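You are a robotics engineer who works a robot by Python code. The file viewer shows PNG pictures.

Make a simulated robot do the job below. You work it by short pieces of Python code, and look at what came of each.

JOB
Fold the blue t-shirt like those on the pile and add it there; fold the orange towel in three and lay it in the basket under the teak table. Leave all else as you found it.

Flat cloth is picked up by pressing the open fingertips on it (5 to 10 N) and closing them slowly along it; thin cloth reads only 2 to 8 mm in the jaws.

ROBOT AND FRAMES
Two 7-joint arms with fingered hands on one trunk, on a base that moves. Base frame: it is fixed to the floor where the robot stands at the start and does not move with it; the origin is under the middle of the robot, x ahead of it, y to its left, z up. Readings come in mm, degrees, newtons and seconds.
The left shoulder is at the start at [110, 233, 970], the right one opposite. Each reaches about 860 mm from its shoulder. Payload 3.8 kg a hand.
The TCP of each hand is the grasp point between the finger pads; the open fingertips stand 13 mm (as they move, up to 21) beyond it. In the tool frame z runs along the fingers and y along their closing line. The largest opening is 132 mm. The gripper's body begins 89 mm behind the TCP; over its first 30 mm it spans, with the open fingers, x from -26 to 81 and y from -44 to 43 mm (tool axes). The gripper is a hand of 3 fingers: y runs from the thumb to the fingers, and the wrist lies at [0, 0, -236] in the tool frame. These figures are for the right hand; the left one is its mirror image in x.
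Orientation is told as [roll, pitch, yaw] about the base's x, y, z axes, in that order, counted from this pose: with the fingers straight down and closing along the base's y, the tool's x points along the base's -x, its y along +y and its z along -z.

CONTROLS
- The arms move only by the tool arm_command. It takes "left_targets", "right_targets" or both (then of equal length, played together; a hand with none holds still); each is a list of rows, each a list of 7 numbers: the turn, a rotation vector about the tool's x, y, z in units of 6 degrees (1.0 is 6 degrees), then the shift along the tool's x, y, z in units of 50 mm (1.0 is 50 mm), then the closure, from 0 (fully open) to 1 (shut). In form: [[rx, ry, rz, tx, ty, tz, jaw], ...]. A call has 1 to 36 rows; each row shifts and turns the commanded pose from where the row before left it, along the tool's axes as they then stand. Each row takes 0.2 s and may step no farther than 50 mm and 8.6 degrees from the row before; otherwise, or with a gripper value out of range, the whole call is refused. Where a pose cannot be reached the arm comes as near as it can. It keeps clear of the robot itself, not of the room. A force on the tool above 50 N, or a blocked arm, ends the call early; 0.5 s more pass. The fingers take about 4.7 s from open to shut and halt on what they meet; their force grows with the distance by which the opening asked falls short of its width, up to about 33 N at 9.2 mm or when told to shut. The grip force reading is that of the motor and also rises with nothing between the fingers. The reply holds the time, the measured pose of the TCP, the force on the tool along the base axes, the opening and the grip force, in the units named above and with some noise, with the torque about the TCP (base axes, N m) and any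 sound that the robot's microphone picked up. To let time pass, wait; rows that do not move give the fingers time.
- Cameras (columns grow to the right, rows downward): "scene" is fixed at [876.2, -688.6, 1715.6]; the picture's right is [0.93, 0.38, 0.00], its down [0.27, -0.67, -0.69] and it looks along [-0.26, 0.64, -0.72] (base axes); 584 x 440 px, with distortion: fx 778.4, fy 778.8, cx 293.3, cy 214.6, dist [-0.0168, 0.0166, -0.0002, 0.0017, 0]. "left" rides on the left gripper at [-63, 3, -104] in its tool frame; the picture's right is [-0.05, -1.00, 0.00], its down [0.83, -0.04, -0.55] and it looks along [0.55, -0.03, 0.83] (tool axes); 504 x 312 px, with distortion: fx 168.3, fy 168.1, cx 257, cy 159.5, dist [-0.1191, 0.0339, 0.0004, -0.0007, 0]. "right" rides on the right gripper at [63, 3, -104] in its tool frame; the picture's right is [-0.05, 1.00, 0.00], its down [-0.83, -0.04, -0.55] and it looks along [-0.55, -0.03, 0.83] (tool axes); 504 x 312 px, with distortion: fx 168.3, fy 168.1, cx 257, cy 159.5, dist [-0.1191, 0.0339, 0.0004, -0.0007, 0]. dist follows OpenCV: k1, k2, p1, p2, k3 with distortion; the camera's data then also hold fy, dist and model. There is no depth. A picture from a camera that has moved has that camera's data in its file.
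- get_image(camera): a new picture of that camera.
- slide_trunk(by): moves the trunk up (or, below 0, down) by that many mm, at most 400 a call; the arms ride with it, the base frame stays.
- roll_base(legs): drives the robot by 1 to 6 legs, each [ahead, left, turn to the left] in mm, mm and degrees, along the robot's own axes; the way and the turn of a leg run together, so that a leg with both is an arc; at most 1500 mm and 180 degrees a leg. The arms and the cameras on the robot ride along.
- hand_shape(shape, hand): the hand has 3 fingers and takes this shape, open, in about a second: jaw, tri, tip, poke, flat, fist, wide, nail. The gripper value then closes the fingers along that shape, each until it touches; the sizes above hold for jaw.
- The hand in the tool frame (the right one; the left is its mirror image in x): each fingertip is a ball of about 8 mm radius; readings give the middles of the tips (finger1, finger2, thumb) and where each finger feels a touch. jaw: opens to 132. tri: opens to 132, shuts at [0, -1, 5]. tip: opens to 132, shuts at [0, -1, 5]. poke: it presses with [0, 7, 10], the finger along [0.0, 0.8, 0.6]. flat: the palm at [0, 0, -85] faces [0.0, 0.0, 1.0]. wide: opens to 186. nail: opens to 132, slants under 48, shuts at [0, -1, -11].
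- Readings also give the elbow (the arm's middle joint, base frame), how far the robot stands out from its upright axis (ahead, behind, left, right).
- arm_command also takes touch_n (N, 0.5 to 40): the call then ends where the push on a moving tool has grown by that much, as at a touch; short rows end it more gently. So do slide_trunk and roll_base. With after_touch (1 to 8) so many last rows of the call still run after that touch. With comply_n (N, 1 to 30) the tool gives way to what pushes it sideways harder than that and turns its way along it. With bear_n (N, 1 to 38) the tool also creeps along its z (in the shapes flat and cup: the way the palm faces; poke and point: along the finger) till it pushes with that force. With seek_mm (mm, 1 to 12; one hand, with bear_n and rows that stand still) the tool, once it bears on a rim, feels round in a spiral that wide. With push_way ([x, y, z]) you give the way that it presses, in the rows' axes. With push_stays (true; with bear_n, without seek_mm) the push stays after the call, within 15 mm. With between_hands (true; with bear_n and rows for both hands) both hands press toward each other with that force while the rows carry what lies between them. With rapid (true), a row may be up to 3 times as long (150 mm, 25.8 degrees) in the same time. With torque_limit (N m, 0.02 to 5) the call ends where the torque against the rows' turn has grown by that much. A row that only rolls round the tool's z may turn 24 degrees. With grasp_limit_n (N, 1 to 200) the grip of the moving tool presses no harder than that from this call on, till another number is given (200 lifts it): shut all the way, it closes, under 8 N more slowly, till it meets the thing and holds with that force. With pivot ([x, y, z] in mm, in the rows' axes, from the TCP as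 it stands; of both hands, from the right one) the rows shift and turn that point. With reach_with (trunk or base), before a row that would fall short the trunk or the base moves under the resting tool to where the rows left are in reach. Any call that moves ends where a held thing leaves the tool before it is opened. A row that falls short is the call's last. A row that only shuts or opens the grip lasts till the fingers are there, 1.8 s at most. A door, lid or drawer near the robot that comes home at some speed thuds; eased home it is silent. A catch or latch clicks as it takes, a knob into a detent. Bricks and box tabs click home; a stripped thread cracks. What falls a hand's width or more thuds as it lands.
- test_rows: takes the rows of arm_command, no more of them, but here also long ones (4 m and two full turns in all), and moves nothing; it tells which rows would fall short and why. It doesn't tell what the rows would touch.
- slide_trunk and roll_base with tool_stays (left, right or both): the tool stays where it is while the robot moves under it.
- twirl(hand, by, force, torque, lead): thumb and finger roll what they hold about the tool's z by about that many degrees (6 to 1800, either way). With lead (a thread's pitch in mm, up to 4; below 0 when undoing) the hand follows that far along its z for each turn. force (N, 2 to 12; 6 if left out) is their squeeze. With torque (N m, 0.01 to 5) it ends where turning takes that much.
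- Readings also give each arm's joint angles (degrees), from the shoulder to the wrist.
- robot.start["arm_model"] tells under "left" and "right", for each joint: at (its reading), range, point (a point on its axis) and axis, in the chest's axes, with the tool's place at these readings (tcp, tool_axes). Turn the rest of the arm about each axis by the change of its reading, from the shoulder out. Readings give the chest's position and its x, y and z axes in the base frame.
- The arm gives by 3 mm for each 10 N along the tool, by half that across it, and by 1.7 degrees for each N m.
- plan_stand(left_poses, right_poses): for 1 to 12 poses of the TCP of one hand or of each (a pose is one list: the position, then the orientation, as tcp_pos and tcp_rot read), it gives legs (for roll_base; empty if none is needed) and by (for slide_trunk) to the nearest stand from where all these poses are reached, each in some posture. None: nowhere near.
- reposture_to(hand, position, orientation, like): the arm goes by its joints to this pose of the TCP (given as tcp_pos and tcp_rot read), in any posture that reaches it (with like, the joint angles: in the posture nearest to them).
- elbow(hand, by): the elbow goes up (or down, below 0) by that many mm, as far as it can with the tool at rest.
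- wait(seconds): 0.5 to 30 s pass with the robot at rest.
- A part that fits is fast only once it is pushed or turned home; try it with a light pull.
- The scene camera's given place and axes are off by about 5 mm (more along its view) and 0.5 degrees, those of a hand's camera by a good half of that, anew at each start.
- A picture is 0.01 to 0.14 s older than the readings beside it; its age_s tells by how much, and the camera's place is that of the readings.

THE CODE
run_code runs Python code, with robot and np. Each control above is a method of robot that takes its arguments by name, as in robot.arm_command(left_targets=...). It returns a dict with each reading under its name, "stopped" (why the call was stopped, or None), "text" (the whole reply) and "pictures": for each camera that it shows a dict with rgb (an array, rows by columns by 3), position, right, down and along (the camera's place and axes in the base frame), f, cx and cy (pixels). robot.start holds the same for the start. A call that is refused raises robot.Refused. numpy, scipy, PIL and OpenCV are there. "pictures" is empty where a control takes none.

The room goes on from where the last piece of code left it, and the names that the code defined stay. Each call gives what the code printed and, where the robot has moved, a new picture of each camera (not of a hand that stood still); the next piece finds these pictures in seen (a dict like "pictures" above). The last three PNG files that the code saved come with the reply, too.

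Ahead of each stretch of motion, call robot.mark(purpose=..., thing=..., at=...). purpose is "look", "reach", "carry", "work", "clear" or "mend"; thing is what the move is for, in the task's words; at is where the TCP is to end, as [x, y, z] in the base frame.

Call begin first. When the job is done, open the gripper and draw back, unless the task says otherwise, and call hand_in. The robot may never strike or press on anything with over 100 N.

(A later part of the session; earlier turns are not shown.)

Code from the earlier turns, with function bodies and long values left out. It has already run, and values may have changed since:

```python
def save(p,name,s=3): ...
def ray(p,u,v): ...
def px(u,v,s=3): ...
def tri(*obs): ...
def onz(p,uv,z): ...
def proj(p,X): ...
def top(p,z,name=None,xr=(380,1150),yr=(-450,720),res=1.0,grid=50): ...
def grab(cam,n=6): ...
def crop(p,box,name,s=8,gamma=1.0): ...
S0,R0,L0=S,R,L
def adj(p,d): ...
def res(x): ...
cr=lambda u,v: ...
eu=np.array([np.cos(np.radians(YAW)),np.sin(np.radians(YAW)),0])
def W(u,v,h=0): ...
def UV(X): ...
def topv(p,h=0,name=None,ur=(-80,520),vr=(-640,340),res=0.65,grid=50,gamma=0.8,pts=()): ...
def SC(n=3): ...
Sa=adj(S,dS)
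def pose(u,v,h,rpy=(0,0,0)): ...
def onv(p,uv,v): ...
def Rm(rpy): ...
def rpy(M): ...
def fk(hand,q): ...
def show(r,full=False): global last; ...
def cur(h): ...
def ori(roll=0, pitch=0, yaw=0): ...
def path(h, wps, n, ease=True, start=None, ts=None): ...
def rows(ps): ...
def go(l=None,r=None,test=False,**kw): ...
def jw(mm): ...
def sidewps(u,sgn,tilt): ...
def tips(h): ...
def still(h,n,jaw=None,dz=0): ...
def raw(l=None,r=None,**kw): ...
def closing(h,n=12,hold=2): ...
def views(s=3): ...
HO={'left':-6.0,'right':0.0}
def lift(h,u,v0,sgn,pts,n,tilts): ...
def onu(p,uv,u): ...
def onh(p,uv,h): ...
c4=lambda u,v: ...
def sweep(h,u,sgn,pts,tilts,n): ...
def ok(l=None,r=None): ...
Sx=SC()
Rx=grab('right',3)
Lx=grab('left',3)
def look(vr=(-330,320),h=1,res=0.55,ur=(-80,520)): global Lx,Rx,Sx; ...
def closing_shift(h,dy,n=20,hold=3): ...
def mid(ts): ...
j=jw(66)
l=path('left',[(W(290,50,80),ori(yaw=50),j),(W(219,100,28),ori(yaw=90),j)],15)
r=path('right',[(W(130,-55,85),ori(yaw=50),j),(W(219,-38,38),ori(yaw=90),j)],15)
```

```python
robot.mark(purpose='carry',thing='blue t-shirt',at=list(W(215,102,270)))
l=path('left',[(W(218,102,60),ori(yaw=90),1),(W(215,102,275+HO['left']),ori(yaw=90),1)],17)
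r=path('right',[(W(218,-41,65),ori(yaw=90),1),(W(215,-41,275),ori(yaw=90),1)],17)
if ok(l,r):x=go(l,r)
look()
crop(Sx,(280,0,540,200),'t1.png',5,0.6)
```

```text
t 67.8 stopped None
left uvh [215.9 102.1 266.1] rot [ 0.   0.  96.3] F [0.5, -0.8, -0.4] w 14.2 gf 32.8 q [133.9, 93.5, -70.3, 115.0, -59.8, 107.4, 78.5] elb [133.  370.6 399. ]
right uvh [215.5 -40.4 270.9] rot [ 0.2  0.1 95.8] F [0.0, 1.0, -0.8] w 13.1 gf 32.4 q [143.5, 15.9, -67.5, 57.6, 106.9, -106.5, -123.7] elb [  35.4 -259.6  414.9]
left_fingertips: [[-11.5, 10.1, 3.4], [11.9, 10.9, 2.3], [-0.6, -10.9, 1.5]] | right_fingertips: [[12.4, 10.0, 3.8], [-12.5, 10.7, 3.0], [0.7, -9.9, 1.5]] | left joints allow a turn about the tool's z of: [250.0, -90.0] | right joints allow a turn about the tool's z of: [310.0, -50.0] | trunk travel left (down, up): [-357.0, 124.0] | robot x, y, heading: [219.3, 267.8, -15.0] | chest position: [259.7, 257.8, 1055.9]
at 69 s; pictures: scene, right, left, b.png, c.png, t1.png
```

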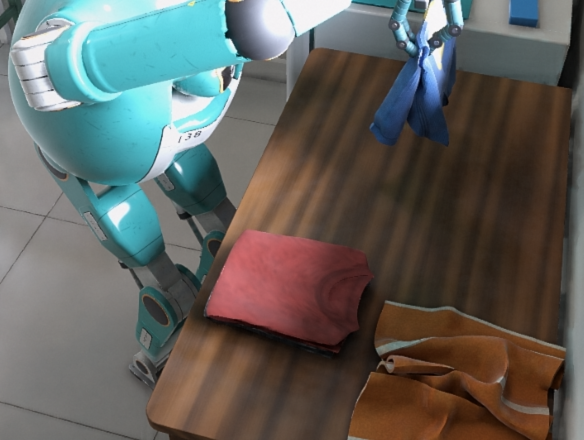

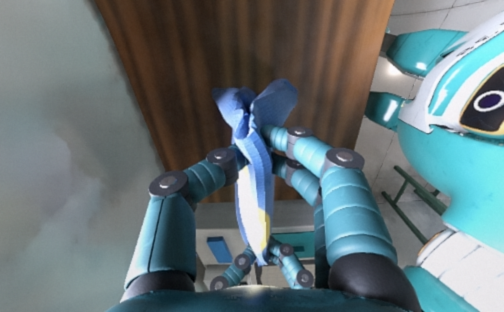

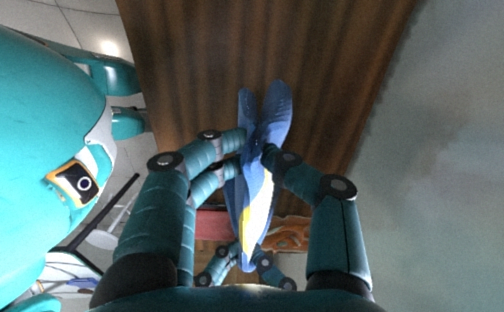

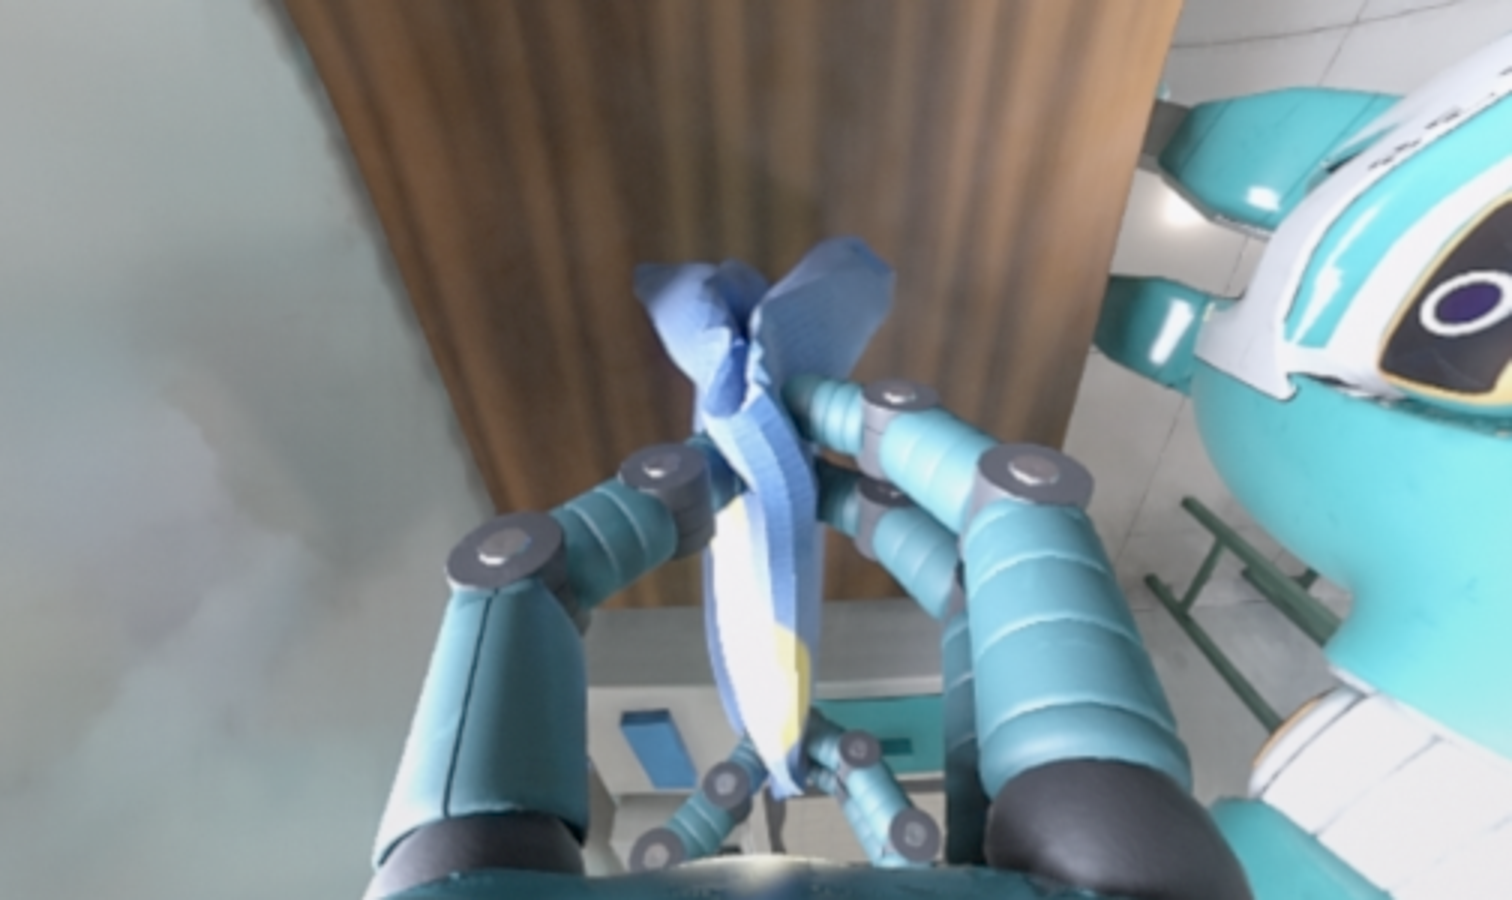

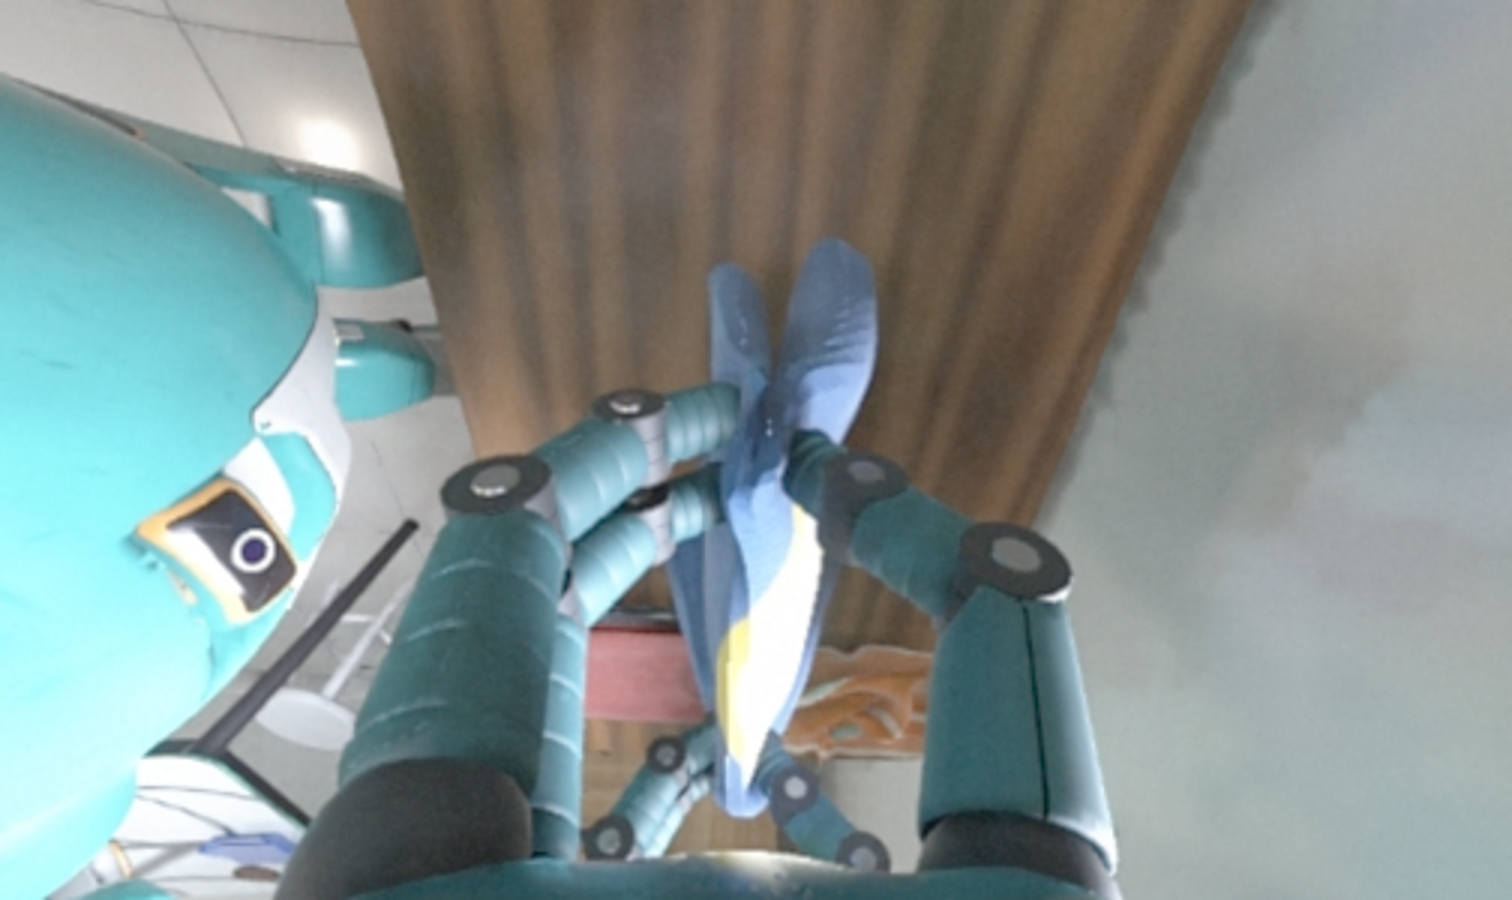

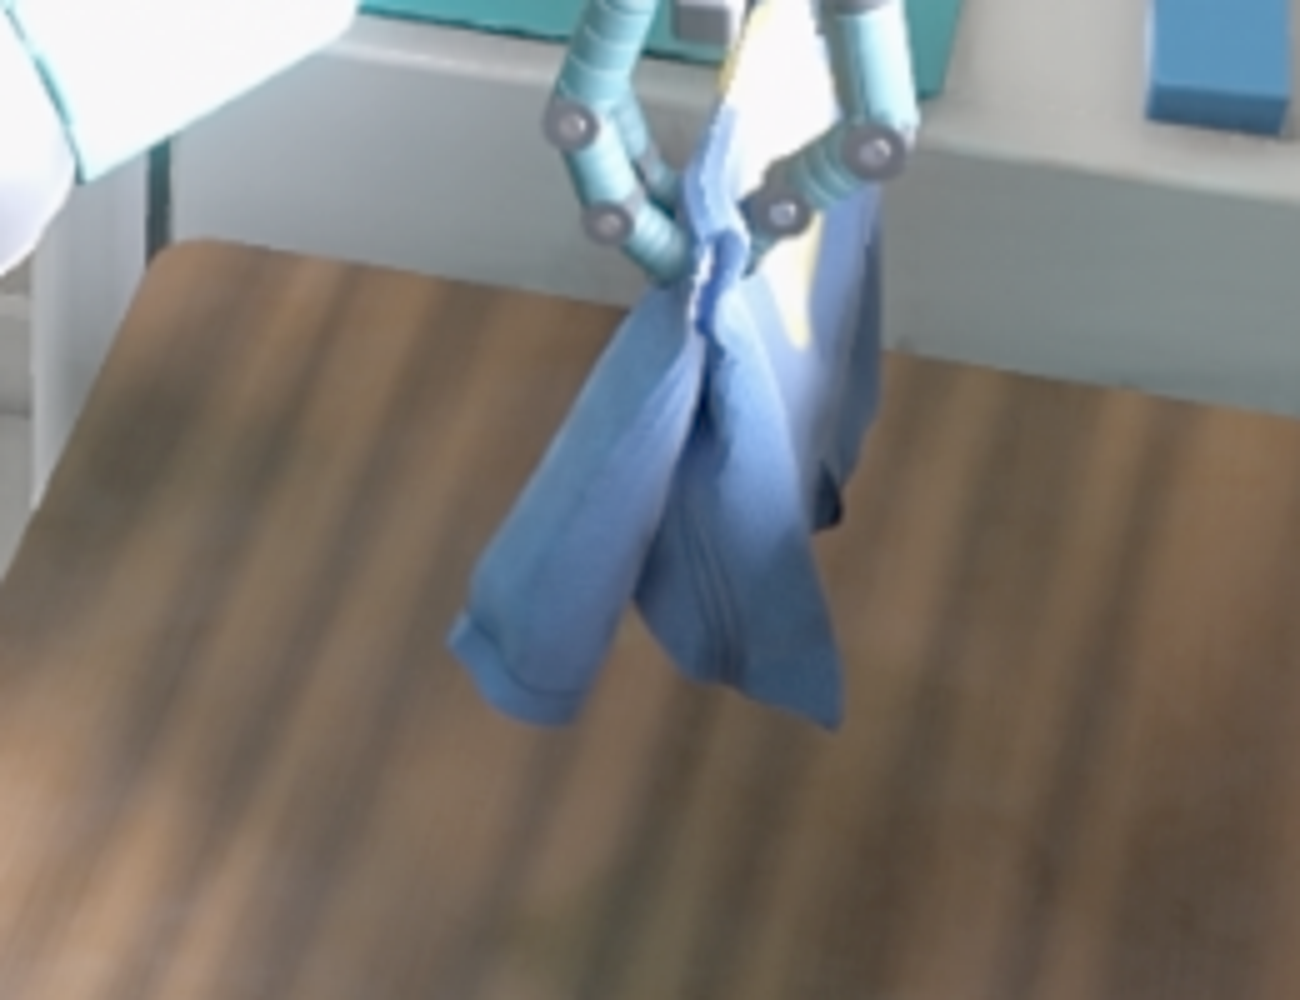

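```python
VC=-341
def both(pts,n,start=(None,None),ease=True,ts=None,half=71.5,vc=None):
    out=[]
    for h,s,st_ in(('left',1,start[0]),('right',-1,start[1])):
        out.append(path(h,[(W(u,(VC if vc is None else vc)+s*half,z+HO[h]),ori(yaw=90,pitch=p),jj) for u,z,p,jj in pts],n,start=st_,ease=ease,ts=ts))
    return out
l,r=both([(195,262,-25,1)],14)
lay=[(185,235,-25,1),(150,220,-26,1),(112,199,-27,1),(78,170,-28,1),(48,132,-29,1),(26,92,-30,1),(13,60,-30,1)]
l2,r2=both(lay,20,start=(l[-1],r[-1]))
print(ok(l,r));print(ok(l+l2[1:],r+r2[1:]))
lp=[list(q[0])+list(rpy(q[1])) for q in l2[::4]];rp=[list(q[0])+list(rpy(q[1])) for q in r2[::4]]
print(robot.plan_stand(left_poses=lp,right_poses=rp)['text'])
```

```text
True
right hand would fall short: row 31, 32, 34 (row 31: joint 2, 4 at its end (1 is at the shoulder); short by 14.0 mm and 0.0 degrees; another posture of the arm reaches the last pose; with reach_with the robot looks for a place from which the rows are in reach)
left fingertips at the last pose, as now bent (base frame): [[508.0, 56.0, 827.0], [509.0, 32.0, 828.0], [526.0, 46.0, 841.0]]
right fingertips at the last pose, as now bent (base frame): [[526.0, -111.0, 836.0], [523.0, -87.0, 836.0], [540.0, -97.0, 848.0]]
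False
legs: [[0.0, -75.0, 0.0]]
by: 100.0
at 69 s; pictures: scene
```

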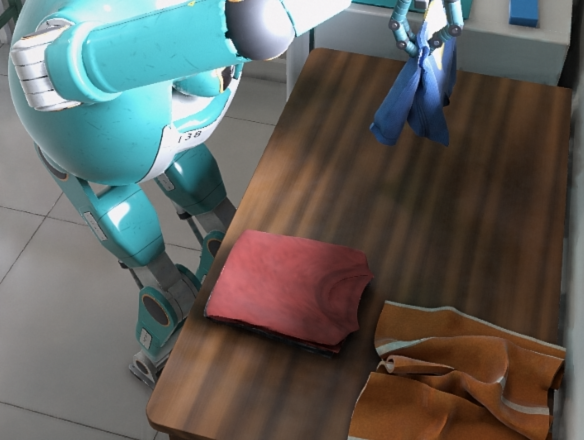

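```python
l,r=both([(192,258,-25,1)],16)
for pe in(-22,-18,-14,-10):
    lay=[(185,235,-25,1),(150,220,-25,1),(112,199,-25,1),(78,170,(pe-50)/3,1),(48,132,(2*pe-25)/3,1),(26,92,pe,1),(13,60,pe,1)]
    l2,r2=both(lay,20,start=(l[-1],r[-1]))
    g=ok(l+l2[1:],r+r2[1:]);print(pe,g)
    if g:break
if g:
    robot.mark(purpose='carry',thing='blue t-shirt',at=list(W(13,-270,56)))
    x=go(l,r)
    look()
    crop(Sx,(240,60,584,400),'t1.png',4,0.6)
```

```text
-22 True
t 73.0 stopped None
left uvh [ 191.3 -269.7  251. ] rot [-25.1  -0.3  95.9] F [0.2, -0.4, 0.2] w 13.9 gf 33.1 q [146.4, 28.2, -81.3, 81.3, -85.7, 98.8, 103.9] elb [149.1  21.2 441.1]
right uvh [ 192.2 -412.4  259.2] rot [-25.1   0.1  96. ] F [-0.2, 0.7, -0.4] w 12.3 gf 33.2 q [121.5, 79.1, -61.2, 104.2, 95.6, -87.7, -145.6] elb [-149.4 -556.2  371.1]
left_fingertips: [[-11.7, 10.2, 3.1], [12.0, 10.0, 2.8], [0.0, -10.4, 2.4]] | right_fingertips: [[11.8, 9.0, 3.0], [-12.4, 10.4, 3.1], [-0.5, -10.3, 1.4]] | left joints allow a turn about the tool's z of: [270.0, -70.0] | right joints allow a turn about the tool's z of: [320.0, -20.0] | trunk travel left (down, up): [-357.0, 124.0] | robot x, y, heading: [219.3, 267.7, -15.0] | chest position: [259.8, 257.7, 1055.4]
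at 74 s; pictures: scene, right, left, b.png, c.png, t1.png
```

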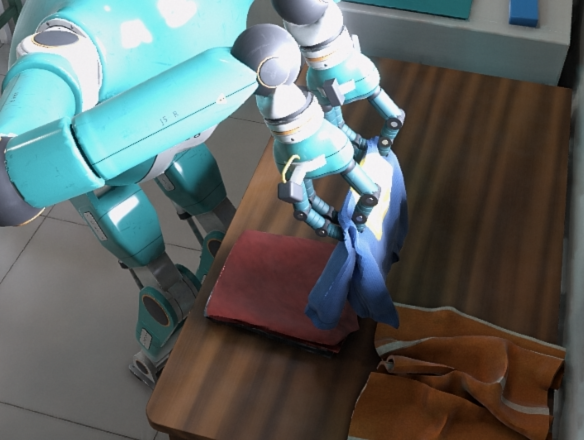

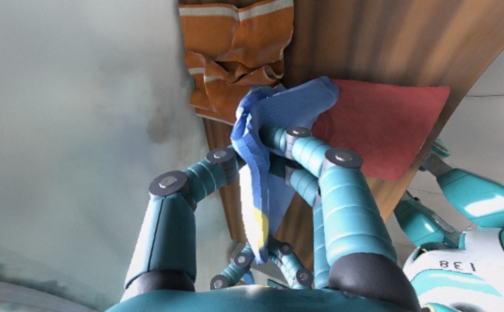

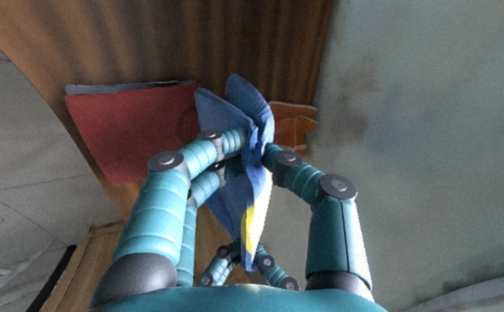

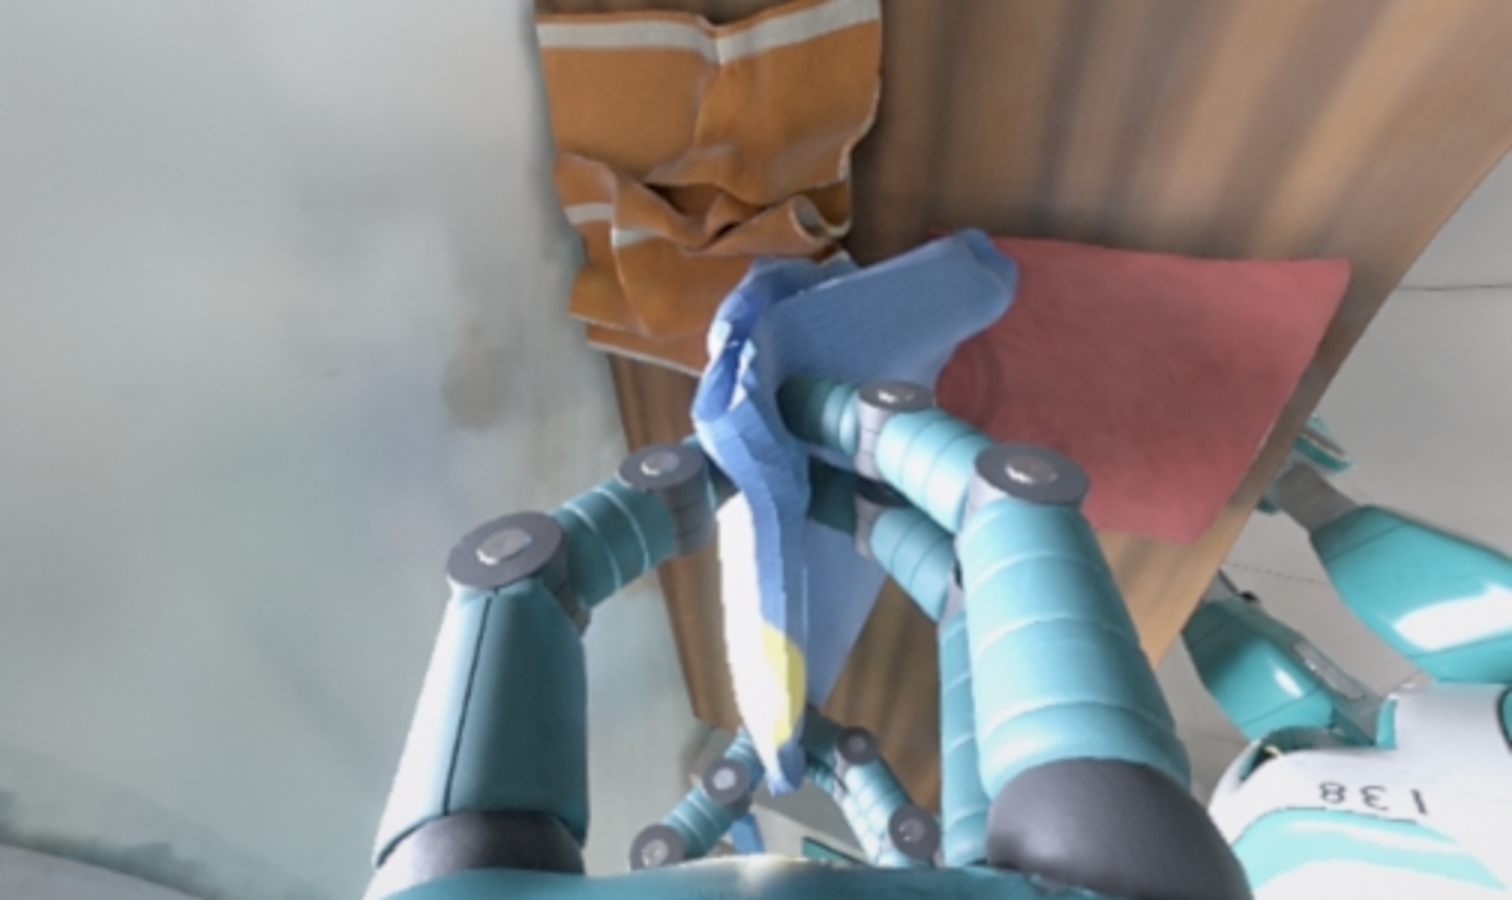

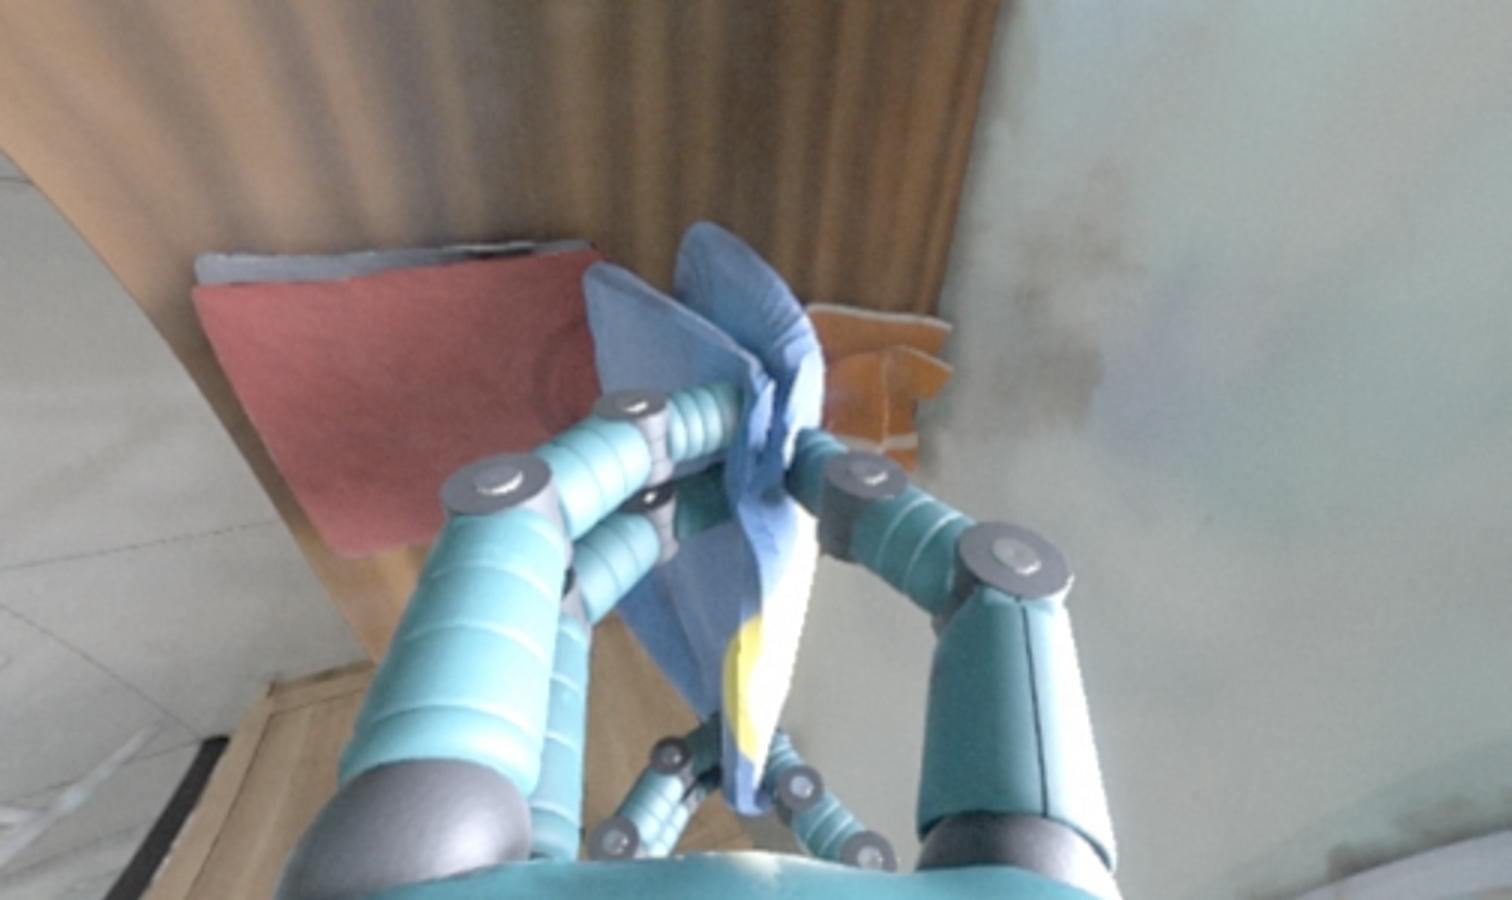

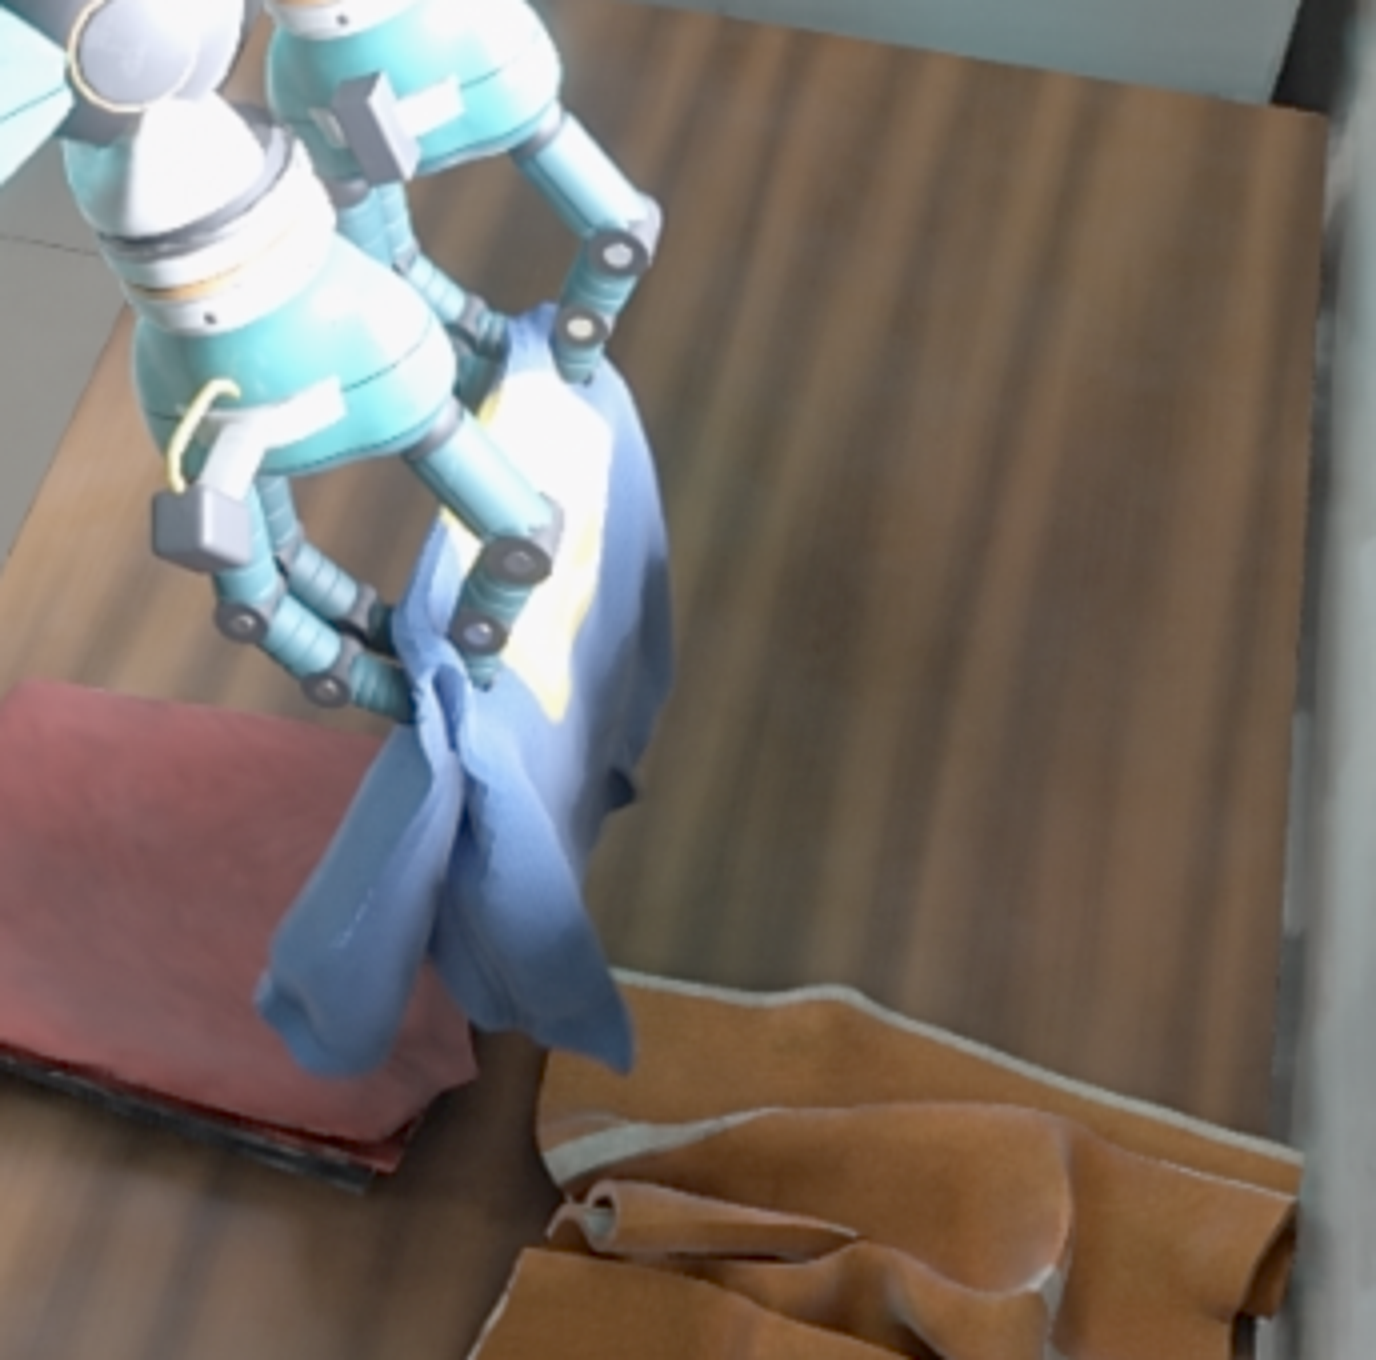

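```python
R_towel=Rx
cs=lambda u,v:(240+(u+.5)/4-.5,60+(v+.5)/4-.5)
def triu(*o):
    x,e=tri(*o);return UV(x),e
print('hem R',triu((Sx,cs(256,1000)),(Rx,px(1017,268))))
print('hem R fold',triu((Sx,cs(335,1076)),(Rx,px(975,230))))
print('shoulder R',triu((Sx,cs(630,1072)),(Rx,px(760,262))))
for hh in(55,65,75):print('hem L',onh(Lx,px(590,268),hh),'shoulder L',onh(Lx,px(700,222),hh))
print('red near right',triu((Sx,px(620,945)),(Rx,px(1350,262))))
print('red near left',triu((S0 if False else Sa,px(735,690)),(Lx,px(193,290))))
for hh in(30,36):
    print(hh,onh(Rx,px(1350,262),hh),onh(Rx,px(1195,540),hh),onh(Lx,px(193,290),hh),onh(Lx,px(345,555),hh))
```

```text
hem R (array([ 143.7, -429.2,   95.5]), [2.3, 2.3])
hem R fold (array([ 169.9, -440.7,   77.1]), [2.2, 2.2])
shoulder R (array([ 268.6, -428.4,  104.5]), [2.4, 2.4])
hem L [ 176.9 -261.7   55. ] shoulder L [ 238.2 -240.2   55. ]
hem L [ 175.8 -259.9   65. ] shoulder L [ 234.9 -239.    65. ]
hem L [ 174.7 -258.    75. ] shoulder L [ 231.7 -238.    75. ]
red near right (array([  -1.6, -428.4,   26.8]), [1.1, 1.1])
red near left (array([   1. , -262.9,   35. ]), [0.4, 0.4])
30 [   1.1 -429.2   30. ] [   2.4 -259.5   30. ] [  -0.8 -263.8   30. ] [ 3.000e-01 -4.277e+02  3.000e+01]
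36 [   3.8 -430.    36. ] [   5.1 -263.5   36. ] [   2.  -262.7   36. ] [   3.1 -423.6   36. ]
at 74 s; pictures: none, as the robot has not moved
```

```python
lay=[(214,238,-25,1),(206,219,-25,1),(165,212,-25,1),(125,198,-25,1),(88,176,-24,1),(58,148,-23,1)]
l,r=both(lay,16)
if ok(l,r):
    x=go(l,r);look();crop(Sx,(160,120,480,400),'t1.png',4,0.6)
```

```text
t 77.6 stopped None
left uvh [  57.1 -270.   141.9] rot [-23.2   0.5  95.9] F [0.2, -0.5, -0.1] w 13.4 gf 32.7 q [142.8, 18.1, -82.8, 99.4, -86.4, 93.4, 131.7] elb [133.9 -26.6 408. ]
right uvh [  57.2 -411.7  147.6] rot [-23.1  -0.2  95.9] F [0.0, 0.7, -0.2] w 12.3 gf 33.0 q [105.4, 103.5, -61.2, 136.8, 94.5, -71.0, -138.1] elb [-283.3 -579.3  361.1]
left_fingertips: [[-11.7, 10.2, 3.1], [12.0, 10.0, 2.8], [0.0, -10.4, 2.4]] | right_fingertips: [[11.8, 9.0, 3.0], [-12.4, 10.4, 3.1], [-0.5, -10.3, 1.4]] | left joints allow a turn about the tool's z of: [300.0, -40.0] | right joints allow a turn about the tool's z of: [310.0, -30.0] | trunk travel left (down, up): [-357.0, 124.0] | robot x, y, heading: [219.3, 267.7, -15.0] | chest position: [259.5, 257.7, 1056.1]
at 78 s; pictures: scene, right, left, b.png, c.png, t1.png
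```

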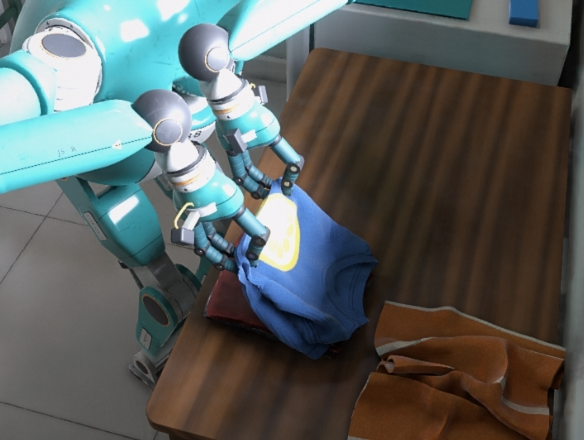

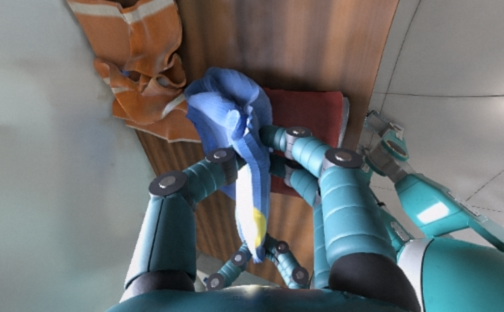

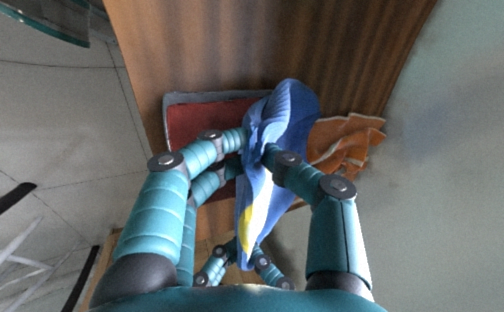

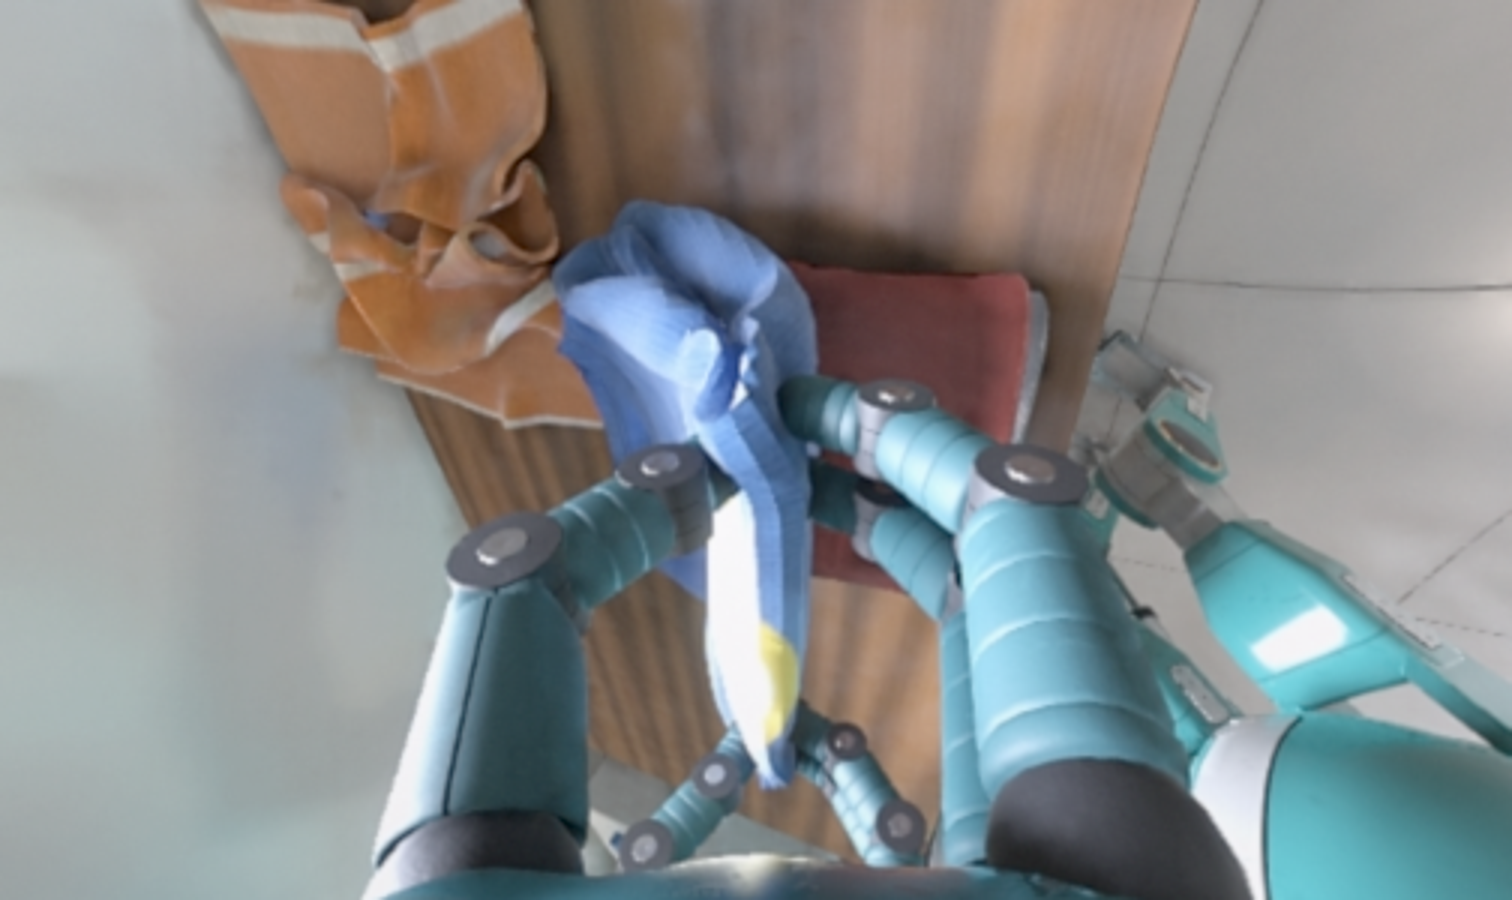

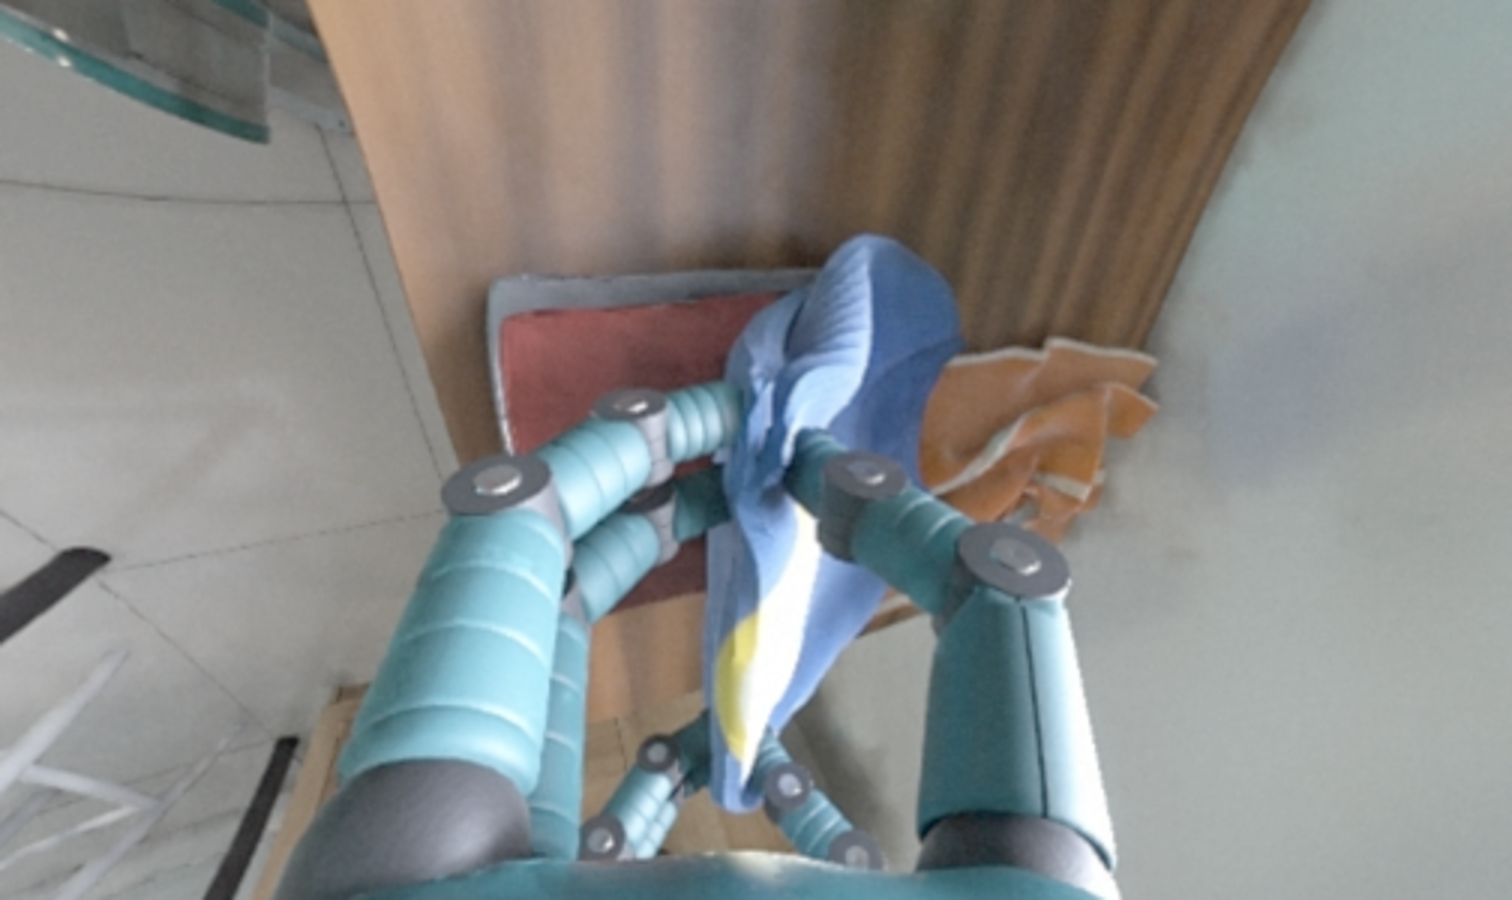

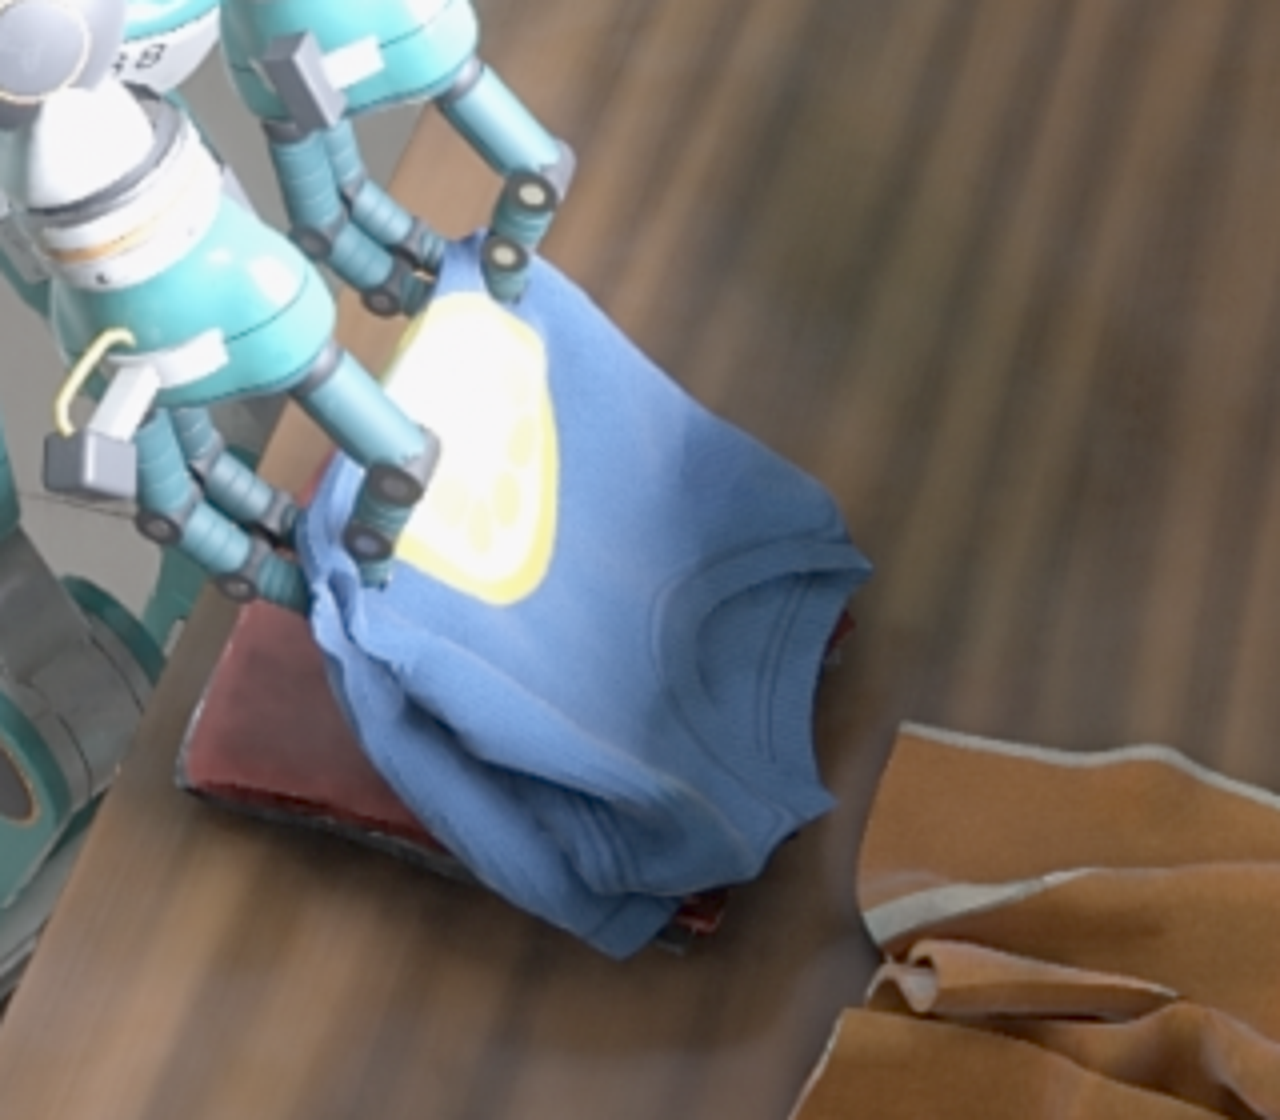

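```python
cs=lambda u,v:(160+(u+.5)/4-.5,120+(v+.5)/4-.5)
print('hem R',triu((Sx,cs(622,958)),(Rx,px(630,203))))
print('shoulder R',triu((Sx,cs(757,880)),(Rx,px(556,275))))
print('collar R',triu((Sx,cs(836,803)),(Rx,px(560,348))))
print('collar L',triu((Sx,cs(872,570)),(Lx,px(958,345))))
for hh in (40,55,70):print(hh,'left bulge',onh(Lx,px(872,236),hh),'right',onh(Rx,px(700,208),hh))
Rx=grab('right',6);Sx=SC(6)
crop(Rx,(170,50,300,180),'b.png',9,0.7);crop(Sx,(225,250,385,375),'t1.png',8,0.55)
```

```text
hem R (array([ 169. , -462. ,   38.6]), [2.3, 2.3])
shoulder R (array([ 206.8, -432.9,   57.2]), [0.8, 0.8])
collar R (array([ 224.9, -391.5,   51.2]), [0.6, 0.6])
collar L (array([ 211.7, -283.9,   45.4]), [5.3, 5.3])
40 left bulge [ 147.2 -234.7   40. ] right [ 134.  -456.9   40. ]
55 left bulge [ 137.2 -232.6   55. ] right [ 125.  -458.2   55. ]
70 left bulge [ 127.2 -230.6   70. ] right [ 116.2 -459.5   70. ]
at 78 s; pictures: b.png, t1.png
```

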